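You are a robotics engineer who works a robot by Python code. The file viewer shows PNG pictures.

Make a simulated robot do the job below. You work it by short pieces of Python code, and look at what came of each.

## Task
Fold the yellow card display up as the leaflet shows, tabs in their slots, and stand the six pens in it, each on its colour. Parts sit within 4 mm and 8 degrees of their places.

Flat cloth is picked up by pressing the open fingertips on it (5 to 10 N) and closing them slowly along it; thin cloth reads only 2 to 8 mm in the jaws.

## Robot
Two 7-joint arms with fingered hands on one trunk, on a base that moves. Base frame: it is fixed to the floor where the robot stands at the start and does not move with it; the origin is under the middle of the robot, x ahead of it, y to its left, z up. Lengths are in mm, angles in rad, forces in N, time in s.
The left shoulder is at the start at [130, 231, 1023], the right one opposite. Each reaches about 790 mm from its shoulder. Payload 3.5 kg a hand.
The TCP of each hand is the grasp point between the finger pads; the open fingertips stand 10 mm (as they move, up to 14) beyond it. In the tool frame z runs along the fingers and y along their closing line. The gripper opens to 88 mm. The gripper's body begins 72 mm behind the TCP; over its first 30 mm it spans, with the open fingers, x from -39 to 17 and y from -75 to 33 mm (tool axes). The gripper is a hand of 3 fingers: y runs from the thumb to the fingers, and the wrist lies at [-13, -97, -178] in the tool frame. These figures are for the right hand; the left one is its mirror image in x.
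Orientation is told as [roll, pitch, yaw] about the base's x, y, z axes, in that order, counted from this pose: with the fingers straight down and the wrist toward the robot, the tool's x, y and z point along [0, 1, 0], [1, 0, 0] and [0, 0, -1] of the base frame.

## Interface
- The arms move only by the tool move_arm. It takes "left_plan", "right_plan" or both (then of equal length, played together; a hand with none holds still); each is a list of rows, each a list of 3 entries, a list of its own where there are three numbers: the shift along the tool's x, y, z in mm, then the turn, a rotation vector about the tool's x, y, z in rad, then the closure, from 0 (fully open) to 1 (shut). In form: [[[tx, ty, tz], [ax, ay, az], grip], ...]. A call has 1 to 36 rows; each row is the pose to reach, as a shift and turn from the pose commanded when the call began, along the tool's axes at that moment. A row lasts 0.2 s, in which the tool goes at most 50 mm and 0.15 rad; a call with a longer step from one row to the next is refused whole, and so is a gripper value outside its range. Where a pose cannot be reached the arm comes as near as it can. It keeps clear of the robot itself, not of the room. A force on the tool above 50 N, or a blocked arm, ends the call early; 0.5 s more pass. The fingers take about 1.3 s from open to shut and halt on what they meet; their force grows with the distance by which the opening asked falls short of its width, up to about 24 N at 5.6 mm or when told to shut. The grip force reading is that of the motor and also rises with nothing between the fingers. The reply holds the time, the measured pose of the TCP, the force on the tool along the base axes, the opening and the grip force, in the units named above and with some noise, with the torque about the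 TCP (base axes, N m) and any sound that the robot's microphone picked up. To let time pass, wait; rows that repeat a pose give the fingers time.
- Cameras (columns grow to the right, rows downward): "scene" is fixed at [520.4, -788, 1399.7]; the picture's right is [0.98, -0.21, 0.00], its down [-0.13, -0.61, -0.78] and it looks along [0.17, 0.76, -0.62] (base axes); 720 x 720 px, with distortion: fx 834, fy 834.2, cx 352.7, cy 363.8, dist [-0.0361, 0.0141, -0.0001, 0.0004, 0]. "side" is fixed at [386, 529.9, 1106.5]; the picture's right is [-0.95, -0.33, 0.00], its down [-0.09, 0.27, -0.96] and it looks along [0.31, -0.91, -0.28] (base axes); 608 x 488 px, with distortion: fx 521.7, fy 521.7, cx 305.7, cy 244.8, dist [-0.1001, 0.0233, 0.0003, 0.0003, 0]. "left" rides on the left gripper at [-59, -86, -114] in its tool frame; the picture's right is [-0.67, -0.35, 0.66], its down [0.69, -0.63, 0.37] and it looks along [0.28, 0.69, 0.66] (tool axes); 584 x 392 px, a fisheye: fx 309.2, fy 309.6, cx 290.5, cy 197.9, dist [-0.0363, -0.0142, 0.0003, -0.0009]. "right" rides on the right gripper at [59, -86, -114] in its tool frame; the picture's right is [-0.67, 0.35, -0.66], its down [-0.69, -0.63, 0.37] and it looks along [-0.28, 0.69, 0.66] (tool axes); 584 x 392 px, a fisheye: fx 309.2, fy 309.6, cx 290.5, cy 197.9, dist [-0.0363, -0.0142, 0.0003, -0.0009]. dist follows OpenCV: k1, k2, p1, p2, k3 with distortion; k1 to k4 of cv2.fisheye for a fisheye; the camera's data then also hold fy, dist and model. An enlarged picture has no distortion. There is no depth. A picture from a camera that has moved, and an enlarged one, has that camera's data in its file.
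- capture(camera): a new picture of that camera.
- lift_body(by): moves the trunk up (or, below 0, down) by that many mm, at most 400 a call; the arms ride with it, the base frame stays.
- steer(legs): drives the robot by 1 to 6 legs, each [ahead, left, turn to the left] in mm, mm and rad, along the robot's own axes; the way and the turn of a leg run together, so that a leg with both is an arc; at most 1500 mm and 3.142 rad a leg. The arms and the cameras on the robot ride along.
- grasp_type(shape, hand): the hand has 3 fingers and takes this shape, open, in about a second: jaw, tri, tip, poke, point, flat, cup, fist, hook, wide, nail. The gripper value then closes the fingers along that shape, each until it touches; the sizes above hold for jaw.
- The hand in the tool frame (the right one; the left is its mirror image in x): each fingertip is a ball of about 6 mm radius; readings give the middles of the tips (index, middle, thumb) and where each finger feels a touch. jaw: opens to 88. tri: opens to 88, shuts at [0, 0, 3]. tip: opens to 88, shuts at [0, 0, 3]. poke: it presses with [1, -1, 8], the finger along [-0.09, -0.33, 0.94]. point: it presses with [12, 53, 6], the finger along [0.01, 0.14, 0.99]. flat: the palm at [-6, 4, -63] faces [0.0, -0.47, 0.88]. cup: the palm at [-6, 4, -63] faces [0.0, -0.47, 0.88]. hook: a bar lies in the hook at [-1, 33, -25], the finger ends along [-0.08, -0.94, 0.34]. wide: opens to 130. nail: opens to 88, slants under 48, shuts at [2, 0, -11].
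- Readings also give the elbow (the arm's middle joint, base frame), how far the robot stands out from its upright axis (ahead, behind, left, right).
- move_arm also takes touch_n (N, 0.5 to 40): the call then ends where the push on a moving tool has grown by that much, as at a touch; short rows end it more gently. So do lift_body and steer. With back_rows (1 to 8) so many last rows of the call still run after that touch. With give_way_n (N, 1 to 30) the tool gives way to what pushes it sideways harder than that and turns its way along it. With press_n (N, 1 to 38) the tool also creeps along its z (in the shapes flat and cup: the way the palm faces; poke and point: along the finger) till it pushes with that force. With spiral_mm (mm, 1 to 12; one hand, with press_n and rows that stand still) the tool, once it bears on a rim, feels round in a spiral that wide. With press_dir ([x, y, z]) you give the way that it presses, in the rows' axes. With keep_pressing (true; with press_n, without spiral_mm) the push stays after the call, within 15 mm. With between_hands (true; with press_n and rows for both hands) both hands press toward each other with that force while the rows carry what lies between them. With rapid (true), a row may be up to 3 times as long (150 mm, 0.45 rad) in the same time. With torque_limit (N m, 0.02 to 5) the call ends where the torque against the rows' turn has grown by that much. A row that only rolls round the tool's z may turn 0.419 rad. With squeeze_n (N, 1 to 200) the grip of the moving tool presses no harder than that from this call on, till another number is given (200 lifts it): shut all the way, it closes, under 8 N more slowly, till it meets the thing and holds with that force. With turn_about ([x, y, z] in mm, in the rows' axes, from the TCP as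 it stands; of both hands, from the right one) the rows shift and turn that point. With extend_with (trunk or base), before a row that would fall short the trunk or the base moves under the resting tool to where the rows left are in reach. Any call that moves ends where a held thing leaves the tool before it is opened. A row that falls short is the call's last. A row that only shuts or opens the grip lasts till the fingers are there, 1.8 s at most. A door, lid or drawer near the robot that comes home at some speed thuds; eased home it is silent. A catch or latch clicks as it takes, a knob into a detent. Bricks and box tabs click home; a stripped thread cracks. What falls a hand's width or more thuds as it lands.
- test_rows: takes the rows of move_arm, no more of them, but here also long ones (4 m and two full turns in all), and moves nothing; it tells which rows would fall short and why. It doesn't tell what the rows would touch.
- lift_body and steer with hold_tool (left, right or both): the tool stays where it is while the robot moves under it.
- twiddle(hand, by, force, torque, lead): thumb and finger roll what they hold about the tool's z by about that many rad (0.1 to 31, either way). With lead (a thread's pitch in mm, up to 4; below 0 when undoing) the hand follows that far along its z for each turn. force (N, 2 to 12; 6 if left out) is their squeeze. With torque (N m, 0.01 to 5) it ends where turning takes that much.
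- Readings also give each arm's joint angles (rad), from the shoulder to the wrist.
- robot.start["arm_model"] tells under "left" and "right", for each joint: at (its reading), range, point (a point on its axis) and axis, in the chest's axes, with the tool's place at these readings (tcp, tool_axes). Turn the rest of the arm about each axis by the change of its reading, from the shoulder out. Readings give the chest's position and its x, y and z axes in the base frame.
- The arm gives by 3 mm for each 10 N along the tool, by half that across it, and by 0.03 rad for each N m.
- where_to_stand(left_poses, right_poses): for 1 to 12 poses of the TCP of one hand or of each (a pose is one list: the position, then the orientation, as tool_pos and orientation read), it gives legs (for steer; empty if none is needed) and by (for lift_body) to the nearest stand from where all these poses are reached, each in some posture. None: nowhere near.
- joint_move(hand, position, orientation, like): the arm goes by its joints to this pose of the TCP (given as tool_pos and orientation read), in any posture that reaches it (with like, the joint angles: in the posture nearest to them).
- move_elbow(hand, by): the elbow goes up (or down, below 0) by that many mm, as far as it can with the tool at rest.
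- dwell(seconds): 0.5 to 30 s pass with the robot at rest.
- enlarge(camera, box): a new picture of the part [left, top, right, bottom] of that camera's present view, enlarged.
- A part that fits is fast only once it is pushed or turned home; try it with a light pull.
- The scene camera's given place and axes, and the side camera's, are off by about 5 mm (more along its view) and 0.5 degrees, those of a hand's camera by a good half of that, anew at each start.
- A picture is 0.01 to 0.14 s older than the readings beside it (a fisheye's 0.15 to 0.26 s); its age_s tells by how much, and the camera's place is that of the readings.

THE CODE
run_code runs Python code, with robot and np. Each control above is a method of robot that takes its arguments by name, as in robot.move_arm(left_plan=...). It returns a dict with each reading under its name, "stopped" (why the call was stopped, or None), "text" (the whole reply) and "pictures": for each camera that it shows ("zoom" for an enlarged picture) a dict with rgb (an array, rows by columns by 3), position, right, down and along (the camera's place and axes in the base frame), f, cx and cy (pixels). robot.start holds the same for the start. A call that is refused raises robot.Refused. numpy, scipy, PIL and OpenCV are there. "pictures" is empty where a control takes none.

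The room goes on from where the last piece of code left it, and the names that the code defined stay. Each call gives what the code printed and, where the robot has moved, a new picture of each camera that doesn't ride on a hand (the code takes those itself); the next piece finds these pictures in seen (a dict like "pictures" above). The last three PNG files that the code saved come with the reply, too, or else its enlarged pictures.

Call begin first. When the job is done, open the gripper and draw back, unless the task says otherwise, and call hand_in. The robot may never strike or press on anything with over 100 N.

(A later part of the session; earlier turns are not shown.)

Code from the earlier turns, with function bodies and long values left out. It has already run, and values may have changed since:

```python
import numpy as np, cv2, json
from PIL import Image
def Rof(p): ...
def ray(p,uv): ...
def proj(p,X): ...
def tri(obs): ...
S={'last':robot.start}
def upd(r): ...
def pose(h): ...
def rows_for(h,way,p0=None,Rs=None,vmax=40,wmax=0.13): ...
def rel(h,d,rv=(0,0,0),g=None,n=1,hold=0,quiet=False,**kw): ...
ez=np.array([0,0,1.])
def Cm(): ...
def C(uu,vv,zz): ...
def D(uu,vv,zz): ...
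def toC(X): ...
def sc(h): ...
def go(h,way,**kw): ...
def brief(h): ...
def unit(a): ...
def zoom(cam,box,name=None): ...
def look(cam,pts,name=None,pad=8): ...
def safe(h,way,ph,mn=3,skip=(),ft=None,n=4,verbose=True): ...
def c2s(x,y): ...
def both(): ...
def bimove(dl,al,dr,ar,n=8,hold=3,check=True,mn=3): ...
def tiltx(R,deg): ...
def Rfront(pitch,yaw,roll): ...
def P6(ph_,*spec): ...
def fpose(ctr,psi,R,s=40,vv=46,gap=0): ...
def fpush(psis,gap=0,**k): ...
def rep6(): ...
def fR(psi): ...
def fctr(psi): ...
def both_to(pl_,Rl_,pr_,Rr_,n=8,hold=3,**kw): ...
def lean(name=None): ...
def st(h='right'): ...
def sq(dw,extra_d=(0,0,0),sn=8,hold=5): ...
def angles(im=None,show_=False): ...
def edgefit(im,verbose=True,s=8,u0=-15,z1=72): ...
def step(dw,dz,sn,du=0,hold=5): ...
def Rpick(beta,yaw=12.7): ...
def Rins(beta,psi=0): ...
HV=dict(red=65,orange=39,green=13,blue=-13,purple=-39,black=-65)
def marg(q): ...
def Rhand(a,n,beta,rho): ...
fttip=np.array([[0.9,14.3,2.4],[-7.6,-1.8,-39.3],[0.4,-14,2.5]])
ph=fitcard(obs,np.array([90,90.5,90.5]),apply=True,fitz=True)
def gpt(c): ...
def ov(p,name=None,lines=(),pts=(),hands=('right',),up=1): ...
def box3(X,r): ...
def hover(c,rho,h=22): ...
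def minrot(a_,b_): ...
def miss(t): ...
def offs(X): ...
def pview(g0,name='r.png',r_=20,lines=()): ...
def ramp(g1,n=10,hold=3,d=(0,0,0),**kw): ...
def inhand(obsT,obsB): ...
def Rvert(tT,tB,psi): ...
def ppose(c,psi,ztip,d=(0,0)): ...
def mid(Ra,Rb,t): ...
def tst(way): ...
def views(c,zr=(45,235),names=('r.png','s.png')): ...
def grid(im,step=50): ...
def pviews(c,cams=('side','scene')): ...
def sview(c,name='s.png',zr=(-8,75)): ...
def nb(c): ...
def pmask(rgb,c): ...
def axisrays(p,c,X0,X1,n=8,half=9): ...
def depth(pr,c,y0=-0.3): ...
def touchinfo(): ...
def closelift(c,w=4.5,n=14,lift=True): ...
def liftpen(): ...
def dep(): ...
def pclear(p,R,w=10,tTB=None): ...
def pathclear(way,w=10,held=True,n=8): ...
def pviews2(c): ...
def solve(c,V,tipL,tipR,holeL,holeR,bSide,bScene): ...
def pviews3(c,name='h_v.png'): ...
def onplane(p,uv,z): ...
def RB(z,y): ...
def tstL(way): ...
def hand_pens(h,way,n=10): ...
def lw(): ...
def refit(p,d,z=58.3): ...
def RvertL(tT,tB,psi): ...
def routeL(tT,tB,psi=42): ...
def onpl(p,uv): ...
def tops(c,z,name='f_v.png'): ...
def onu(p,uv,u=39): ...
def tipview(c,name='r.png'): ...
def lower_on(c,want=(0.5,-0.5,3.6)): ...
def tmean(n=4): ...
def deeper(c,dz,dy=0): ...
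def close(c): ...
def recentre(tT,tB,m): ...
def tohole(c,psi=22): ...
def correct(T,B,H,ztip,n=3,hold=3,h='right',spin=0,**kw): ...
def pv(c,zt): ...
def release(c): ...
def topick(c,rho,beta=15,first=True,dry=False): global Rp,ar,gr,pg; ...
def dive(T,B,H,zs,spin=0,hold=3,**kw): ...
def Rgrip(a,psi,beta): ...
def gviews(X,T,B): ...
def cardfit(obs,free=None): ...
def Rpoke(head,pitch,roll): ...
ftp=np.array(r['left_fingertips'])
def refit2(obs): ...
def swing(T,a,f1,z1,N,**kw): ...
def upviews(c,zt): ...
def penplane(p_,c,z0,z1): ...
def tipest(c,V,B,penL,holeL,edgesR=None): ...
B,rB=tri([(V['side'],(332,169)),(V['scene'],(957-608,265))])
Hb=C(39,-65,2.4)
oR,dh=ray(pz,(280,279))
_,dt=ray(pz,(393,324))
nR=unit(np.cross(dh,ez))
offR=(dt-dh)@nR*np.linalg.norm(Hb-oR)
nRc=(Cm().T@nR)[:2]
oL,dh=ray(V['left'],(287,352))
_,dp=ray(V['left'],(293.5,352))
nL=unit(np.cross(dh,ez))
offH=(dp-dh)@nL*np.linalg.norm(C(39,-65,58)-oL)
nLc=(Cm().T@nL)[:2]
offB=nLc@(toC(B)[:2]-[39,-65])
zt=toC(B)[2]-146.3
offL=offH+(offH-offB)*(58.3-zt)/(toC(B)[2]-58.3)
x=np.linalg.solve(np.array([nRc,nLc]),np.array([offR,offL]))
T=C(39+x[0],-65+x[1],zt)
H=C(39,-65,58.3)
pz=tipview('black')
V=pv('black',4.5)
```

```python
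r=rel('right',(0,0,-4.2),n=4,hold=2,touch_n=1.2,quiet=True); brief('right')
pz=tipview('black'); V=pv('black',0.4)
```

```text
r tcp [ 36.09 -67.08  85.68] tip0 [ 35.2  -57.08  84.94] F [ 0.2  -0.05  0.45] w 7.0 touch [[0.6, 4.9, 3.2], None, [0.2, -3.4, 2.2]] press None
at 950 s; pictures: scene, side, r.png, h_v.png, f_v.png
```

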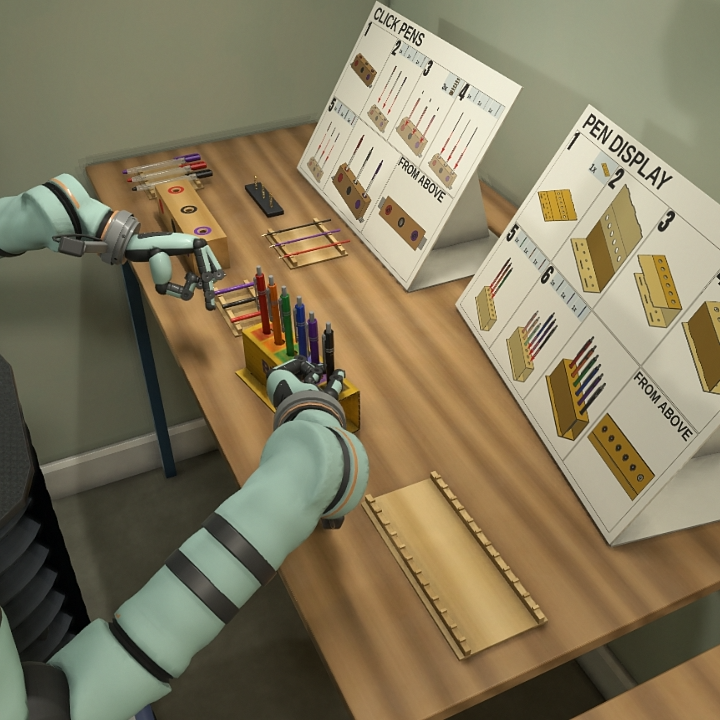

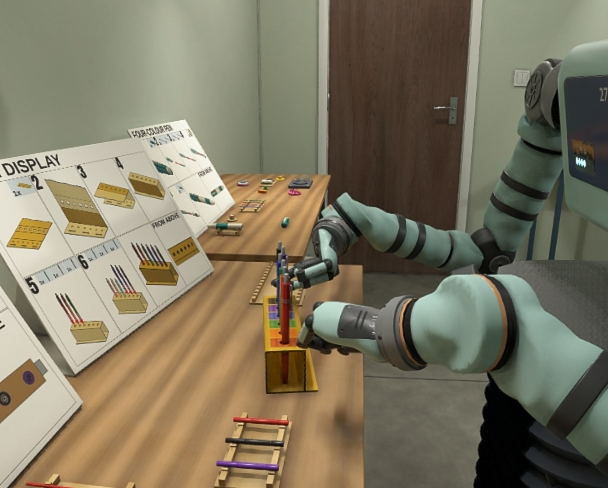

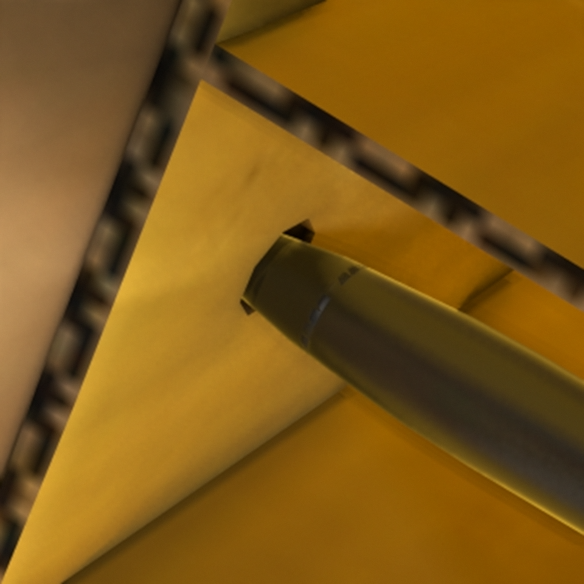

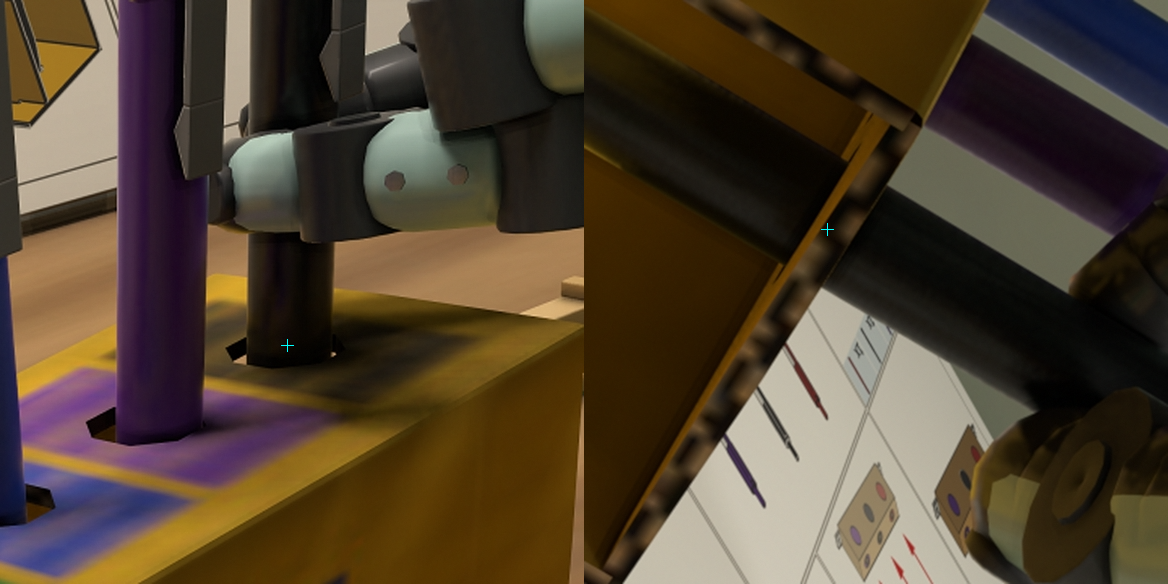

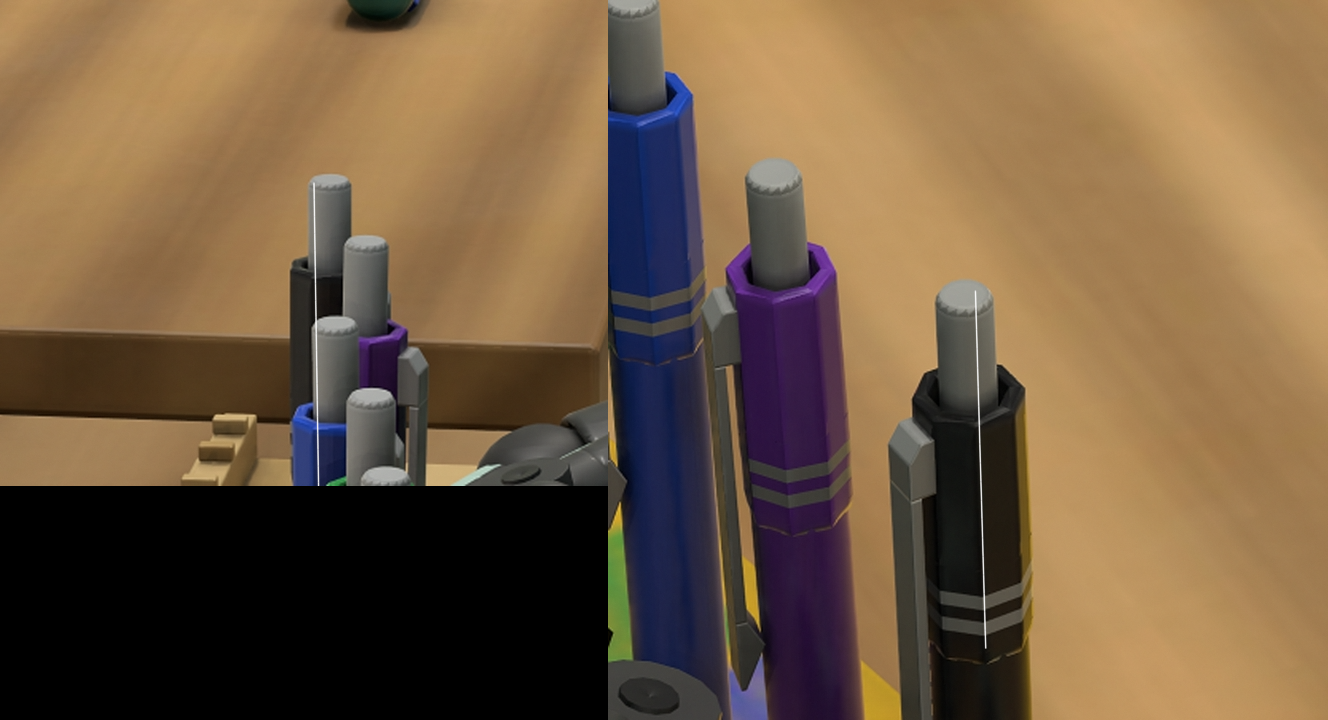

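```python
print(release('black')); brief('right')
p,R=pose('right'); way=[(C(10,-260,150),R,1-22/88)]
t=tst(way); ok=safe('right',way,ph,ft=fttip); print(t,hand_pens('right',way))
if ok and 'short' not in t: go('right',way,vmax=30,hold=2,quiet=True); brief('right')
psn=look('scene',box3(C(39,0,70),68),'d.png')
V={}
for cam in ('side','scene'): V[cam]=look(cam,np.r_[box3(C(39,-65,146),8),box3(C(39,65,146),8)],pad=2)
a_=ov(V['side'],hands=()); b_=ov(V['scene'],hands=()); a_=np.vstack([a_,np.zeros((720-a_.shape[0],a_.shape[1],3),np.uint8)])
Image.fromarray(np.hstack([a_,b_])).save('f_v.png')
pl=look('left',np.r_[box3(C(39,65,60),20),box3(C(39,-65,60),20),box3(C(39,65,140),10),box3(C(39,65,10),10)],'l.png',pad=2)
```

```text
t 953.1 gf 0.1 r tcp [ 36.89 -67.98  83.58] tip0 [ 34.72 -54.31  83.09] F [ 0.14  0.16 -0.07] w 18.6 touch None press None
    [0.3, 13.5, 3.1] [0.0, -14.6, 2.3]
r tcp [  8.47 -79.18 100.38] tip0 [  6.31 -65.5   99.96] F [ 0.55 -0.24 -0.2 ] w 18.6 touch None press None
worst ('camera/pens', 46.0) q [ 0.38  0.54  0.02  1.97  2.03 -1.33 -1.85]
(np.float64(18.6), 'black', 'clip', [0.0, 17.0, 2.0]) every row is in reach
True
r tcp [  20.17 -156.12  176.88] tip0 [  15.98 -139.28  177.04] F [ 0.3   1.18 -0.2 ] w 23.0 touch None press None
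worst ('camera/pens', 74.0) q [ 0.33  0.66  0.17  1.72  2.36 -1.53 -2.05]
every row is in reach (np.float64(81.6), 'indextip', 'black')
r tcp [   9.68 -258.14  150.98] tip0 [   5.49 -241.29  151.15] F [-0.24 -0.47 -0.16] w 23.0 touch None press None
at 958 s; pictures: scene, side, d.png, f_v.png, l.png
```

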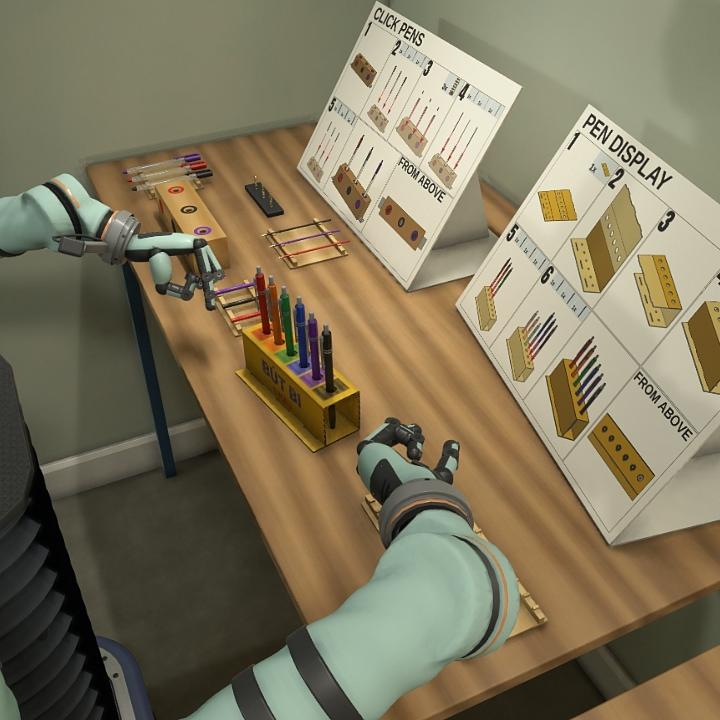

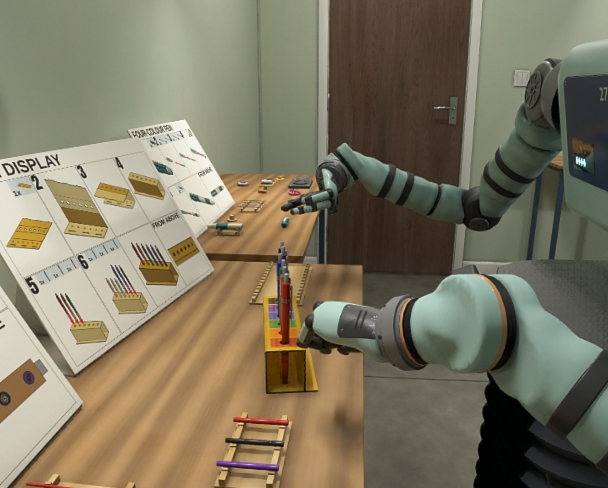

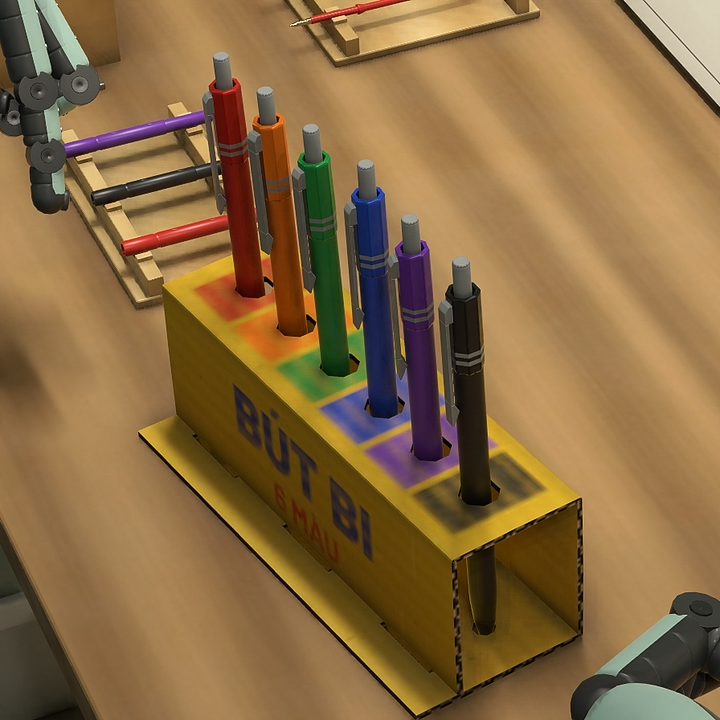

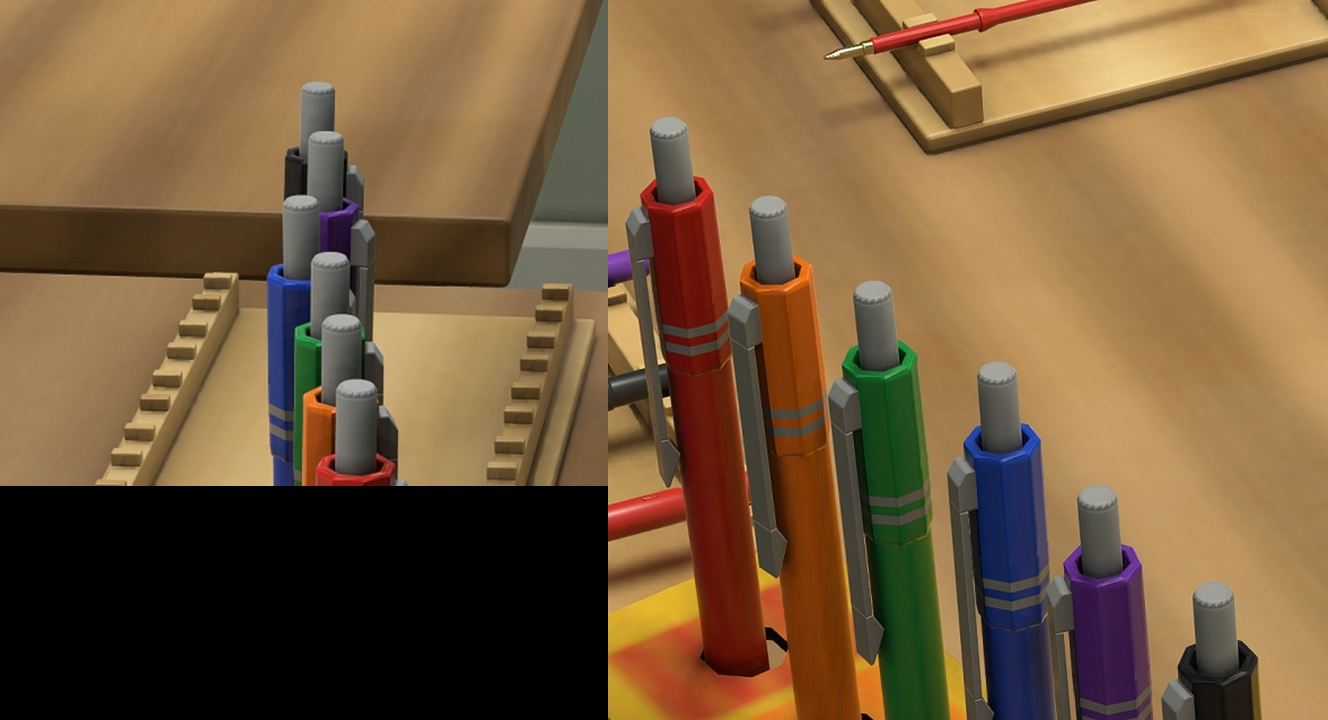

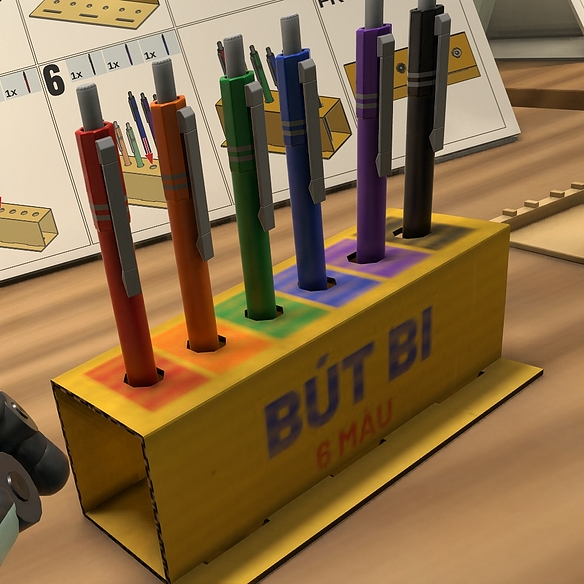

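```python
BT={}
for c,s_,n_ in [('red',(356,387),(668,126)),('orange',(341,321),(768,205)),('green',(330,258),(872,290)),('blue',(301,201),(996,371)),('purple',(326,137),(1097,496)),('black',(318,88),(1213,594))]:
    B,rB=tri([(V['side'],s_),(V['scene'],(n_[0]-608,n_[1]))]); BT[c]=B; b=toC(B); print(c,b,rB,'lean %.1f'%np.degrees(np.hypot(b[0]-39,b[1]-HV[c])/146))
z1=zoom('scene',[535,325,665,505],'d.png')
z2=zoom('side',[135,225,215,300],'s.png')
```

```text
red [ 35.43  68.07 146.57] [0.2, 0.2] lean 1.8
orange [ 36.03  42.85 146.62] [0.2, 0.2] lean 1.9
green [ 36.23  16.89 146.71] [0.2, 0.2] lean 1.9
blue [ 39.06  -8.83 146.74] [0.2, 0.2] lean 1.6
purple [ 34.13 -39.91 146.63] [0.3, 0.3] lean 1.9
black [ 34.12 -65.92 146.56] [0.3, 0.3] lean 1.9
at 958 s; pictures: d.png, s.png
```

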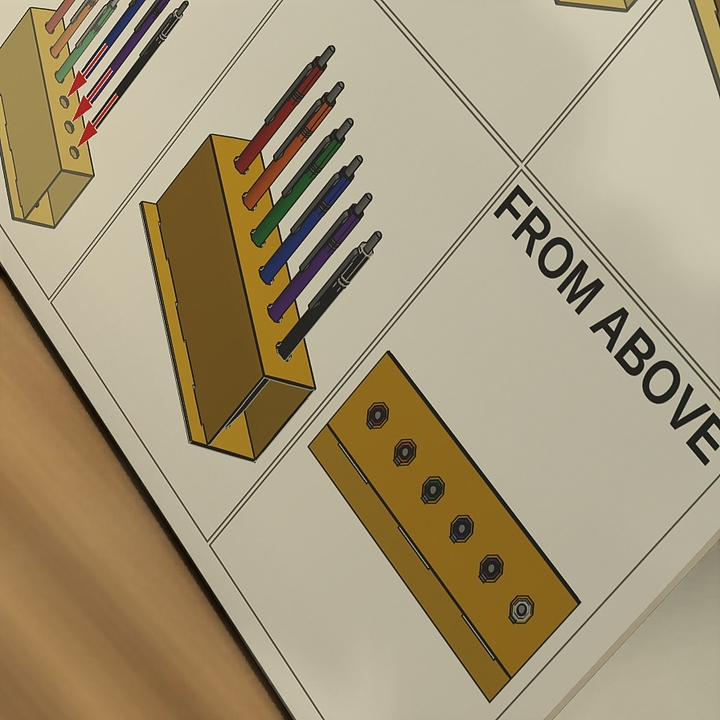

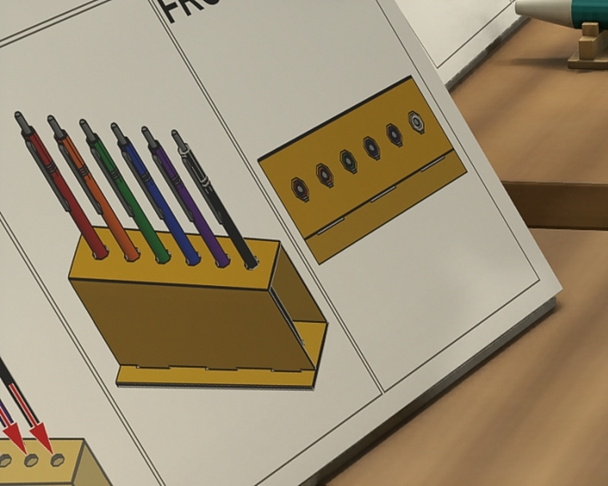

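```python
def cliptiles(cols,cam='scene',name='c.png',dz=16,r_=11,sz=360,BT_=None):
    BT_=BT_ or BT; tiles=[]; out={}
    for c in cols:
        B=BT_[c]; ax=unit(B-C(39,HV[c],0.3)); P=B-ax*dz
        z=look(cam,box3(P,r_*0.75),pad=0)
        # rectified view: image x = horizontal offset from the axis, 16 px/mm
        o=z['position']; dv=unit(P-o); ex=unit(np.cross(dv,ax)); ey=np.cross(dv,ex); s=sz/(2*r_)
        gx,gy=np.meshgrid((np.arange(sz)-sz/2)/s,(np.arange(sz)-sz/2)/s); X=P+gx[...,None]*ex+gy[...,None]*ey
        uv=proj(z,X.reshape(-1,3)).reshape(sz,sz,2).astype(np.float32); im=cv2.remap(np.ascontiguousarray(z['rgb']),uv[...,0],uv[...,1],cv2.INTER_CUBIC)
        im=np.clip((im/255.)**0.7*255,0,255).astype(np.uint8)
        tiles.append(im); e=Cm().T@ex; out[c]=(np.degrees(np.arctan2(e[1],e[0])),s)
    while len(tiles)%3: tiles.append(np.zeros_like(tiles[0]))
    Image.fromarray(np.vstack([np.hstack(tiles[i:i+3]) for i in range(0,len(tiles),3)])).save(name); print({k:round(v[0],1) for k,v in out.items()},s); return out
cols=list(HV)
o1=cliptiles(cols,'scene','c.png'); o2=cliptiles(cols,'left','c2.png')
im=lean('p.png'); print(edgefit(im))
```

```text
{'red': np.float64(-26.9), 'orange': np.float64(-27.9), 'green': np.float64(-28.8), 'blue': np.float64(-30.6), 'purple': np.float64(-31.1), 'black': np.float64(-32.2)} 16.363636363636363
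Traceback (most recent call last):
  File "code253", line 5, in cliptiles
    z=look(cam,box3(P,r_*0.75),pad=0)
  File "code36", line 20, in look
    base=cap(cam); uv=proj(base,pts); h_,w_=base['rgb'].shape[:2]
  File "code36", line 16, in cap
    p=fixp(robot.capture(camera=cam)['pictures'][cam],cam)
  File "code36", line 4, in fixp
    if cam in('left','right'): B=pose(cam)[1]@BT[cam]
                                              ~~^^^^^
KeyError: 'left'
at 958 s; pictures: c.png
```

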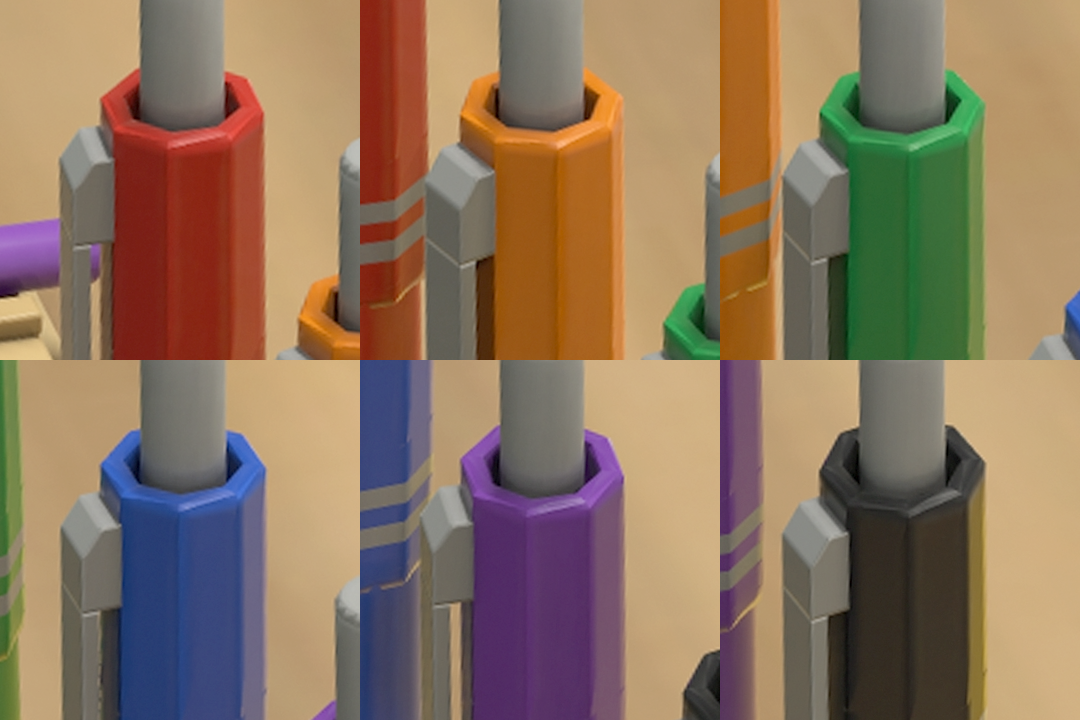

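```python
BTN=dict(BT)
BT={h:pose(h)[1].T@Rof(robot.capture(camera=h)['pictures'][h]).T for h in ['left','right']}
o2=cliptiles(cols,'left','c2.png',BT_=BTN)
im=lean('p.png'); print(edgefit(im))
pr=look('right',np.r_[box3(C(31,-85,28),36)],'r.png',pad=2)
```

```text
{'red': np.float64(-124.3), 'orange': np.float64(-130.1), 'green': np.float64(-135.1), 'blue': np.float64(-138.9), 'purple': np.float64(-144.4), 'black': np.float64(-147.4)} 16.363636363636363
front u 16.1 lean 0.6 | back u 61.9 lean 0.0 | base z 3.0 tilt 0.3 | top z 58.4 tilt -0.6 => rel front 0.9 back 0.3 top -0.9
(np.float64(0.9000000000000082), np.float64(0.30000000000000926), np.float64(0.3000000000000048))
at 958 s; pictures: c2.png, p.png, r.png
```

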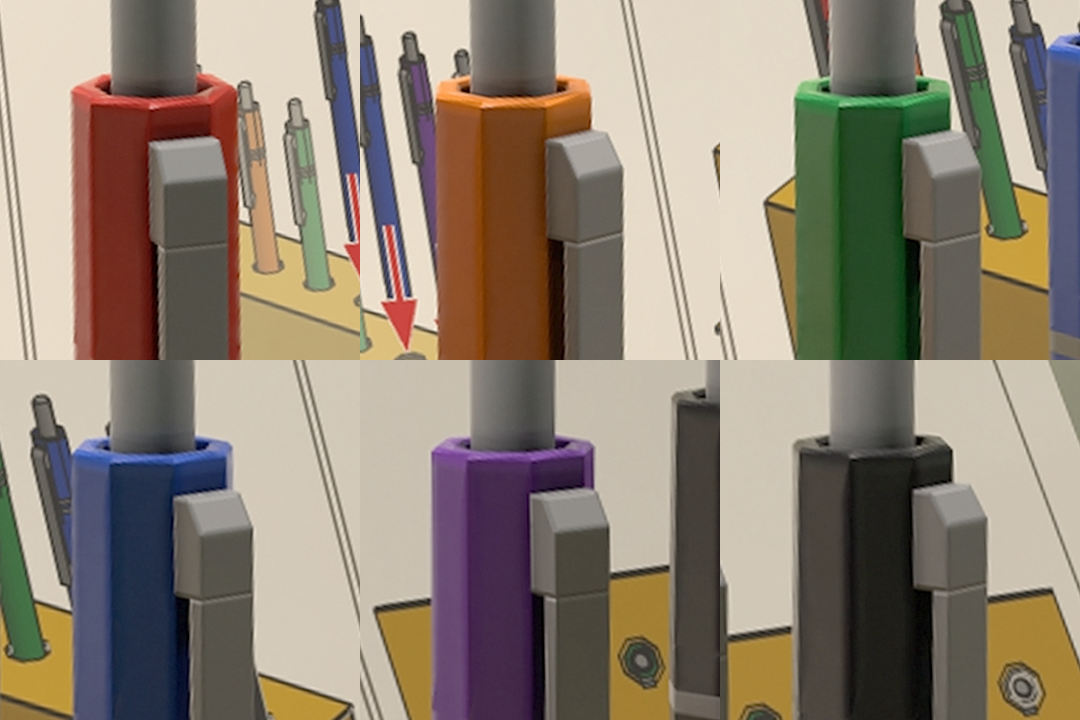

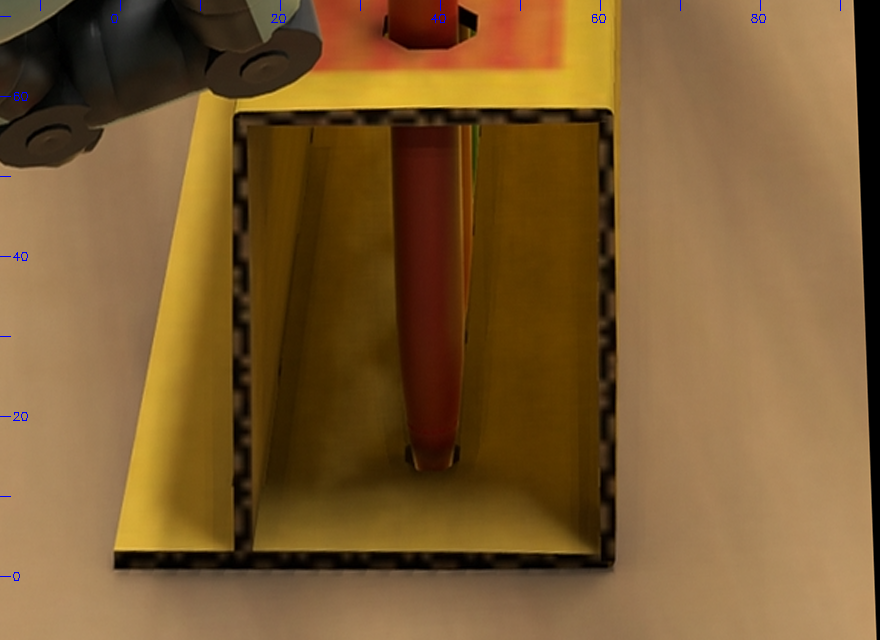

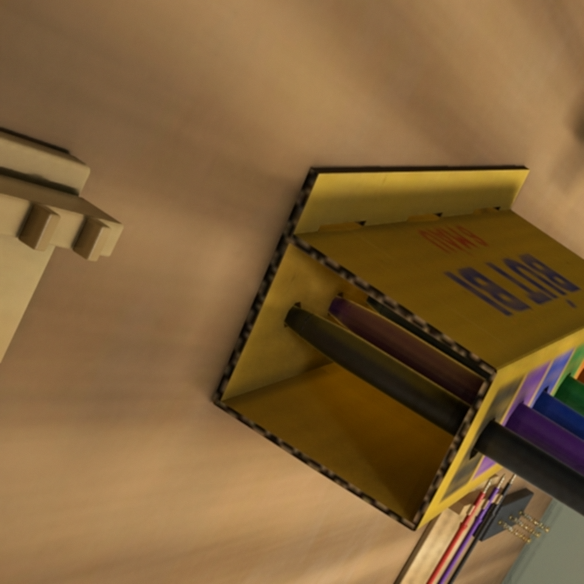

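```python
AZ=dict(red=163,orange=185.5,green=177,blue=168.5,purple=159,black=174)
def Rtop(az):
    y=Cm()@np.array([np.cos(np.radians(az)),np.sin(np.radians(az)),0]); z=-ez; return np.column_stack([np.cross(y,z),y,z])
def toppose(c,z=125):
    ax=unit(BTN[c]-C(39,HV[c],0.3)); P=BTN[c]-ax*(146.6-z); R_=Rtop(AZ[c]-180)
    return P-R_@np.array([0.5,1.0,2.6]),R_,P
g=1-26/88
for c in ('purple','blue','red'):
    pt,Rt,P=toppose(c); p,R=pose('right')
    way=[(C(10,-200,230),mid(R,Rt,0.5),g),(pt+[0,0,70],Rt,g),(pt,Rt,g),(pt,Rtop(3),g)]
    print(c,robot.test_rows(right_plan=rows_for('right',way,vmax=60,wmax=0.25))['text'][:420].replace('\n',' | '))
    print(safe('right',way,ph,ft=fttip))
print(robot.start['arm_model']['right'] if 0 else [j['range'] for j in robot.start['arm_model']['right']['joints']] if 'joints' in robot.start['arm_model']['right'] else robot.start['arm_model']['right'].keys())
```

```text
purple right hand would fall short: row 10 (row 10: the arm would meet the robot's body; short by 9.0 mm and 0.07 rad; another posture of the arm reaches the last pose; with extend_with the robot looks for a place from which the rows are in reach) | right fingertips at the last pose, as now bent (base frame): [[642.0, -86.0, 881.0], [628.0, -101.0, 924.0], [611.0, -102.0, 882.0]]
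worst ('indextip/p2', 61.0) q [ 0.72 -0.02 -0.34  1.98  0.85 -2.33  1.18]
True
blue every row is in reach | right fingertips at the last pose, as now bent (base frame): [[634.0, -57.0, 881.0], [619.0, -72.0, 924.0], [603.0, -72.0, 882.0]]
worst ('indextip/p2', 61.0) q [ 0.75 -0.08 -0.38  1.92  0.77 -2.3   1.19]
True
red right hand would fall short: row 10 (row 10: the arm would meet the robot's body; short by 23.0 mm and 0.105 rad; another posture of the arm reaches the last pose; with extend_with the robot looks for a place from which the rows are in reach) | right fingertips at the last pose, as now bent (base frame): [[600.0, 13.0, 881.0], [585.0, -2.0, 924.0], [569.0, -3.0, 882.0]]
worst ('indextip/p2', 61.0) q [ 0.95  0.   -0.67  1.79  0.92 -2.28  1.57]
True
dict_keys(['at', 'range', 'point', 'axis', 'slides', 'tcp', 'tool_axes'])
at 958 s; pictures: scene, side
```

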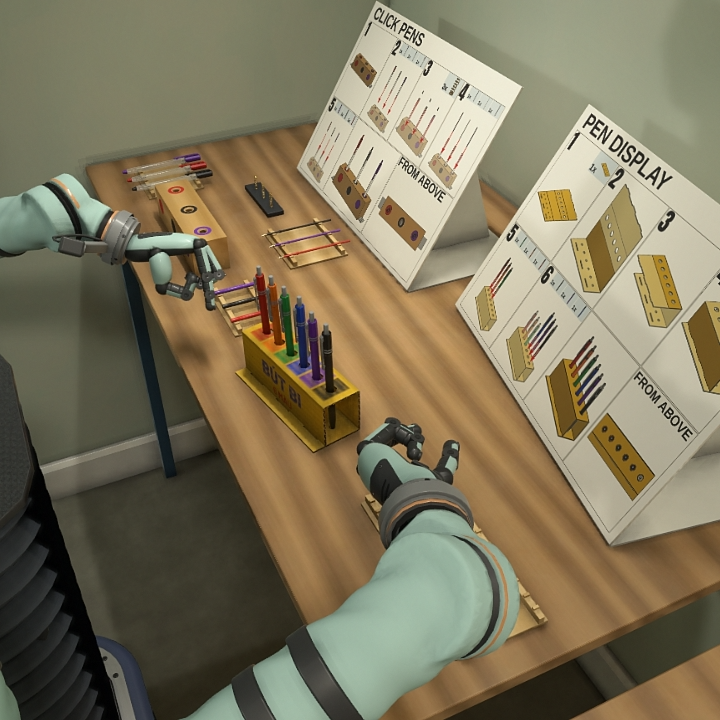

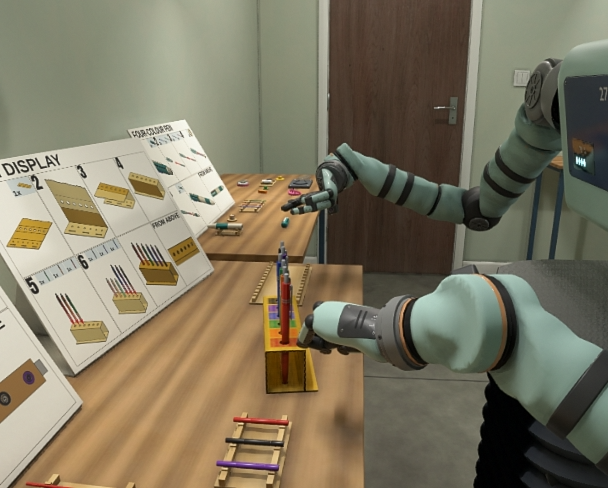

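```python
pL,RL=pose('left'); way=[(C(-10,175,120),RL,0.0)]
t=tstL(way); ok=safe('left',way,ph,ft=ftp); hp=hand_pens('left',way); print(t,hp)
if ok and 'short' not in t:
    go('left',way,vmax=20,hold=0,quiet=True)
    r=upd(robot.lift_body(by=130)); print(r['stopped'],r['chest position'],r['trunk travel left (down, up)']); brief('left'); brief('right')
    for c in ('purple','blue','red'):
        pt,Rt,P=toppose(c); p,R=pose('right')
        way=[(C(20,-170,260),mid(R,Rt,0.6),g),(pt+[0,0,70],Rt,g),(pt,Rt,g),(pt,Rtop(5),g)]
        print(c,robot.test_rows(right_plan=rows_for('right',way,vmax=60,wmax=0.25))['text'][:220].replace('\n',' | '))
        print(safe('right',way,ph,ft=fttip))
print(robot.start['arm_model']['right']['range'])
```

```text
worst ('indextip/p2', 54.0) q [-0.02  0.81 -0.14  2.44  0.85 -0.88  1.09]
every row is in reach (np.float64(60.8), 'indextip', 'red')
None [125.9, -172.9, 1246.2] [-324.0, 130.0]
l tcp [ -8.82 174.92 249.88] tip0 [ -9.48 172.2  249.44] F [0.66 0.26 0.  ] w 0.2 touch None press None
r tcp [  10.23 -257.62  277.78] tip0 [   6.06 -240.77  277.98] F [0.12 0.27 0.1 ] w 23.0 touch None press None
purple every row is in reach | right fingertips at the last pose, as now bent (base frame): [[642.0, -86.0, 884.0], [628.0, -102.0, 927.0], [611.0, -103.0, 885.0]]
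worst ('indextip/p2', 61.0) q [ 0.43 -0.09 -0.31  1.61  0.42 -1.61  0.65]
True
blue every row is in reach | right fingertips at the last pose, as now bent (base frame): [[634.0, -57.0, 884.0], [619.0, -73.0, 927.0], [603.0, -74.0, 885.0]]
worst ('indextip/p2', 61.0) q [ 0.46 -0.16 -0.34  1.55  0.35 -1.59  0.68]
True
red right hand would fall short: row 11 (row 11: the arm would meet the robot's body; short by 20.0 mm and 0.07 rad; another posture of the arm reaches the last pose; with extend_with the robot looks for a place from which t
worst ('indextip/p2', 61.0) q [ 0.6  -0.12 -0.62  1.43  0.39 -1.6   1.02]
True
[[-1.15192, 2.96706], [-0.40143, 2.56563], [-2.56563, 2.56563], [0.03491, 2.51327], [-2.86234, 2.86234], [-2.86234, 2.86234], [-3.00197, 3.00197]]
at 962 s; pictures: scene, side
```

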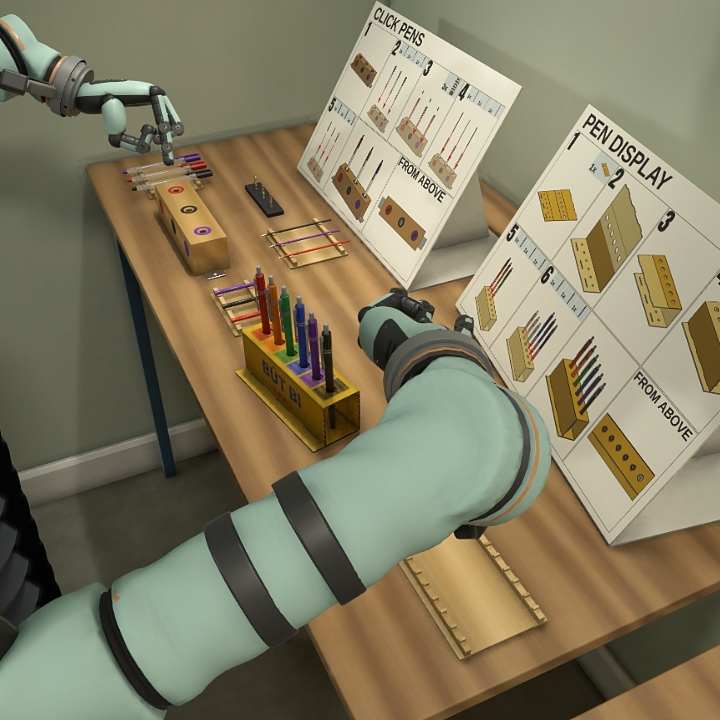

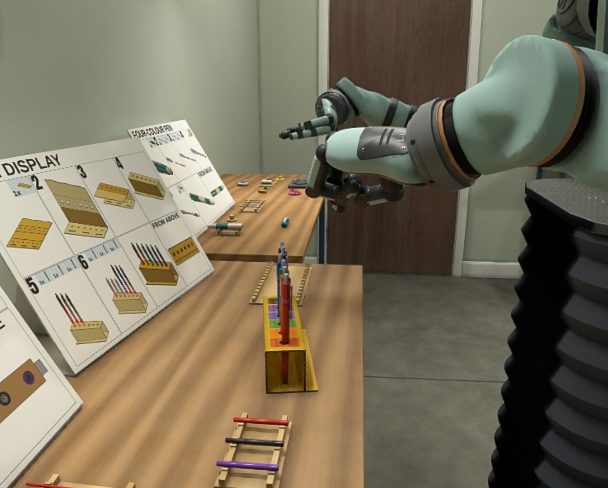

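```python
pL,RL=pose('left'); way=[(C(-5,270,245),RL,0.0)]
t=tstL(way); ok=safe('left',way,ph,ft=ftp); print(t)
if ok and 'short' not in t: go('left',way,vmax=30,quiet=True); brief('left')
pt,Rt,P=toppose('purple'); p,R=pose('right')
way=[(C(20,-170,260),mid(R,Rt,0.6),g),(pt+[0,0,80],Rt,g),(pt+[0,0,34],Rt,g)]
t=tst(way); ok=safe('right',way,ph,ft=fttip); hp=hand_pens('right',way); print(t,hp)
if ok and 'short' not in t and hp[0]>3:
    go('right',way,vmax=25,wmax=0.11,hold=3,quiet=True); sc('right')
def tviews(c,P):
    p,R=pose('right'); print('pen in tool',(R.T@(P-p)).round(1))
    a_=ov(look('scene',box3(P+[0,0,14],26)),pts=[P]); b_=ov(look('side',box3(P+[0,0,14],26),pad=2),pts=[P]); c_=ov(look('right',box3(P+[0,0,12],22)),pts=[P])
    Image.fromarray(a_).save('d.png'); Image.fromarray(b_).save('s.png'); Image.fromarray(c_).save('r.png')
tviews('purple',P)
```

```text
worst ('indextip/block', 186.0) q [-0.17  1.24 -0.17  2.2   1.1  -0.36  0.85]
every row is in reach
l tcp [ -4.16 271.64 246.18] tip0 [ -4.82 268.91 245.74] F [-0.33 -0.51  1.  ] w 0.2 touch None press None
worst ('indextip/p2', 95.0) q [ 0.45 -0.29 -0.27  1.62  0.08 -1.81  1.08]
every row is in reach (np.float64(5.4), 'indextip', 'purple')
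right tcp [ 34.49 -40.92 162.68] tips [[52.5, -47.4, 159.7], [29.6, -46.2, 202.6], [17.5, -33.6, 160.5]] F [-0.06  0.01 -0.13] q [0.55, -0.03, -0.496, 1.632, 0.398, -1.957, 1.412] elb [-297.94 -148.29  234.68]
pen in tool [ 1.4 -0.  37.6]
at 970 s; pictures: scene, side, d.png, s.png, r.png
```

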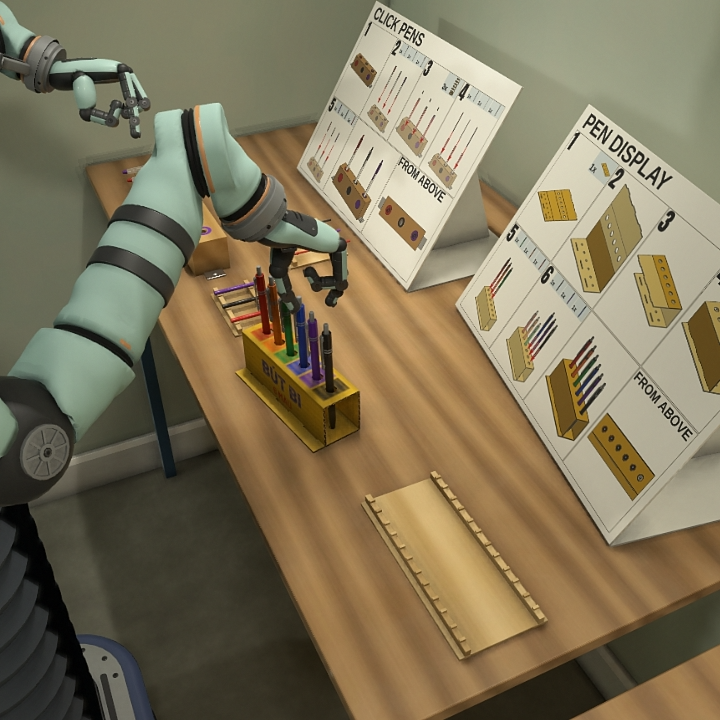

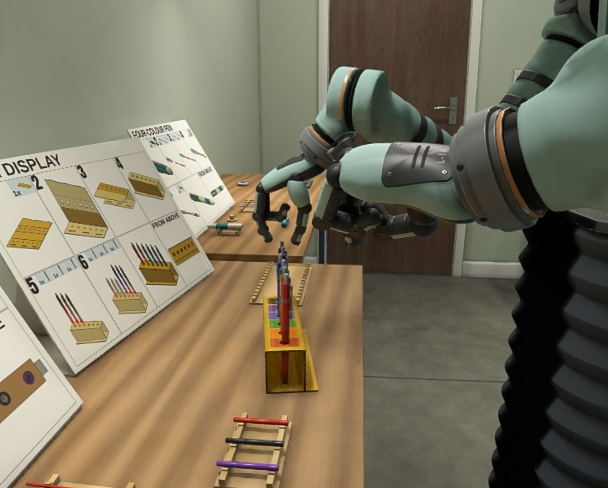

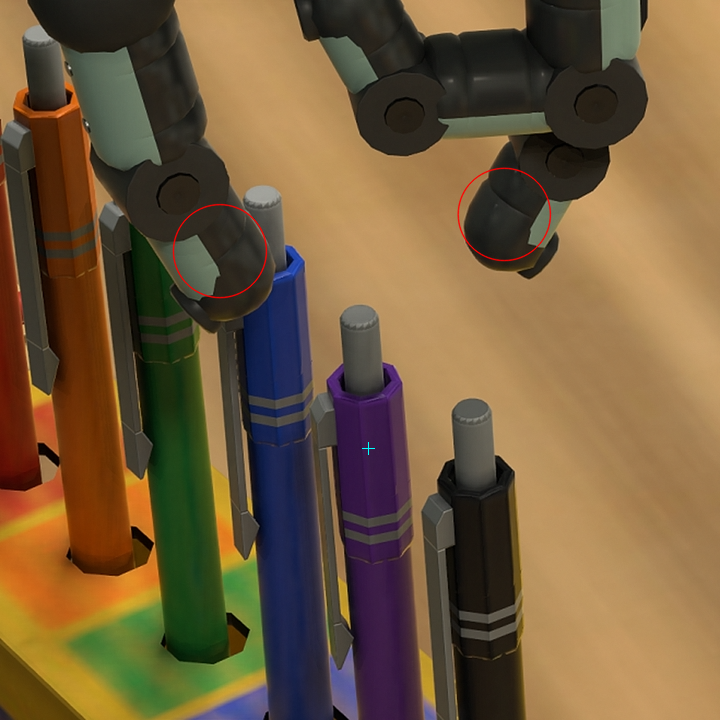

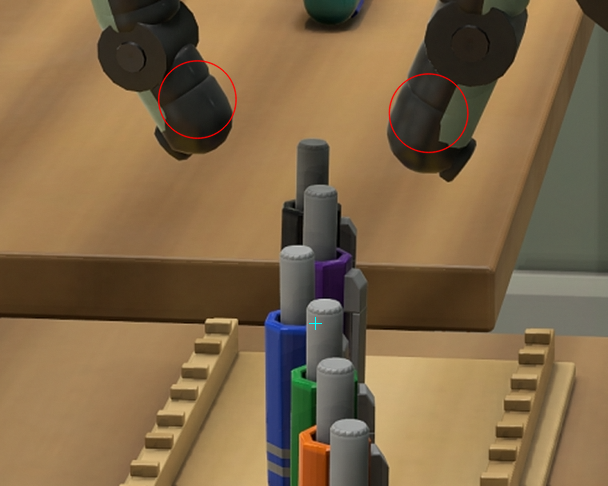

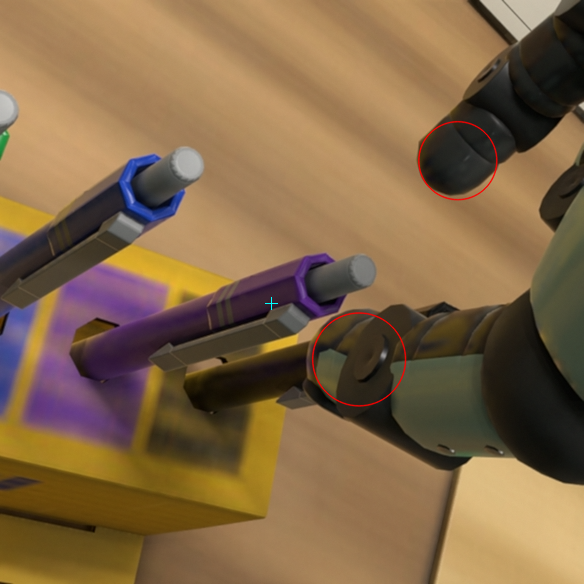

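```python
def tviews(c,P,dz=14):
    p,R=pose('right'); print('pen in tool',(R.T@(P-p)).round(1)); o={}
    o['scene']=look('scene',box3(P+[0,0,dz],26)); o['side']=look('side',box3(P+[0,0,dz],26),pad=2); o['right']=look('right',box3(P+[0,0,dz-2],22))
    ov(o['scene'],'d.png',pts=[P]); ov(o['side'],'s.png',pts=[P]); ov(o['right'],'r.png',pts=[P]); return o
W=tviews('purple',P)
def balls(W,iS,iD,tS,tD):
    I,r1=tri([(W['scene'],iS),(W['side'],iD)]); Th,r2=tri([(W['scene'],tS),(W['side'],tD)]); p,R=pose('right'); f=np.array(S['last']['right_fingertips'])
    M=(I+Th)/2; print('index',toC(I),r1,'thumb',toC(Th),r2,'mid',toC(M),'reading mid',toC(p+R@(f[0]+f[2])/2)); return M
M=balls(W,(509,228),(194,117),(228,275),(425,135))
def aim(c,P):
    cl=Cm()@np.array([np.cos(np.radians(AZ[c])),np.sin(np.radians(AZ[c])),0]); return P+cl*1.2
d=aim('purple',P)-M; print((Cm().T@d).round(1))
r=rel('right',np.r_[d[:2],0],n=1,hold=1,quiet=True); r=rel('right',(0,0,d[2]),n=6,hold=3,touch_n=1.5,quiet=True); brief('right')
W=tviews('purple',P,4)
```

```text
pen in tool [ 1.4 -0.  37.6]
index [ 53.26 -47.23 156.83] [0.2, 0.2] thumb [ 18.14 -34.33 156.7 ] [0.1, 0.1] mid [ 35.7  -40.78 156.76] reading mid [ 34.98 -40.48 160.07]
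[ -2.    1.4 -31.7]
r tcp [ 33.22 -39.6  131.78] tip0 [ 51.19 -46.08 128.79] F [-0.09 -0.13 -0.22] w 26.6 touch None press None
pen in tool [0.5 1.6 6.7]
at 973 s; pictures: scene, side, d.png, s.png, r.png
```

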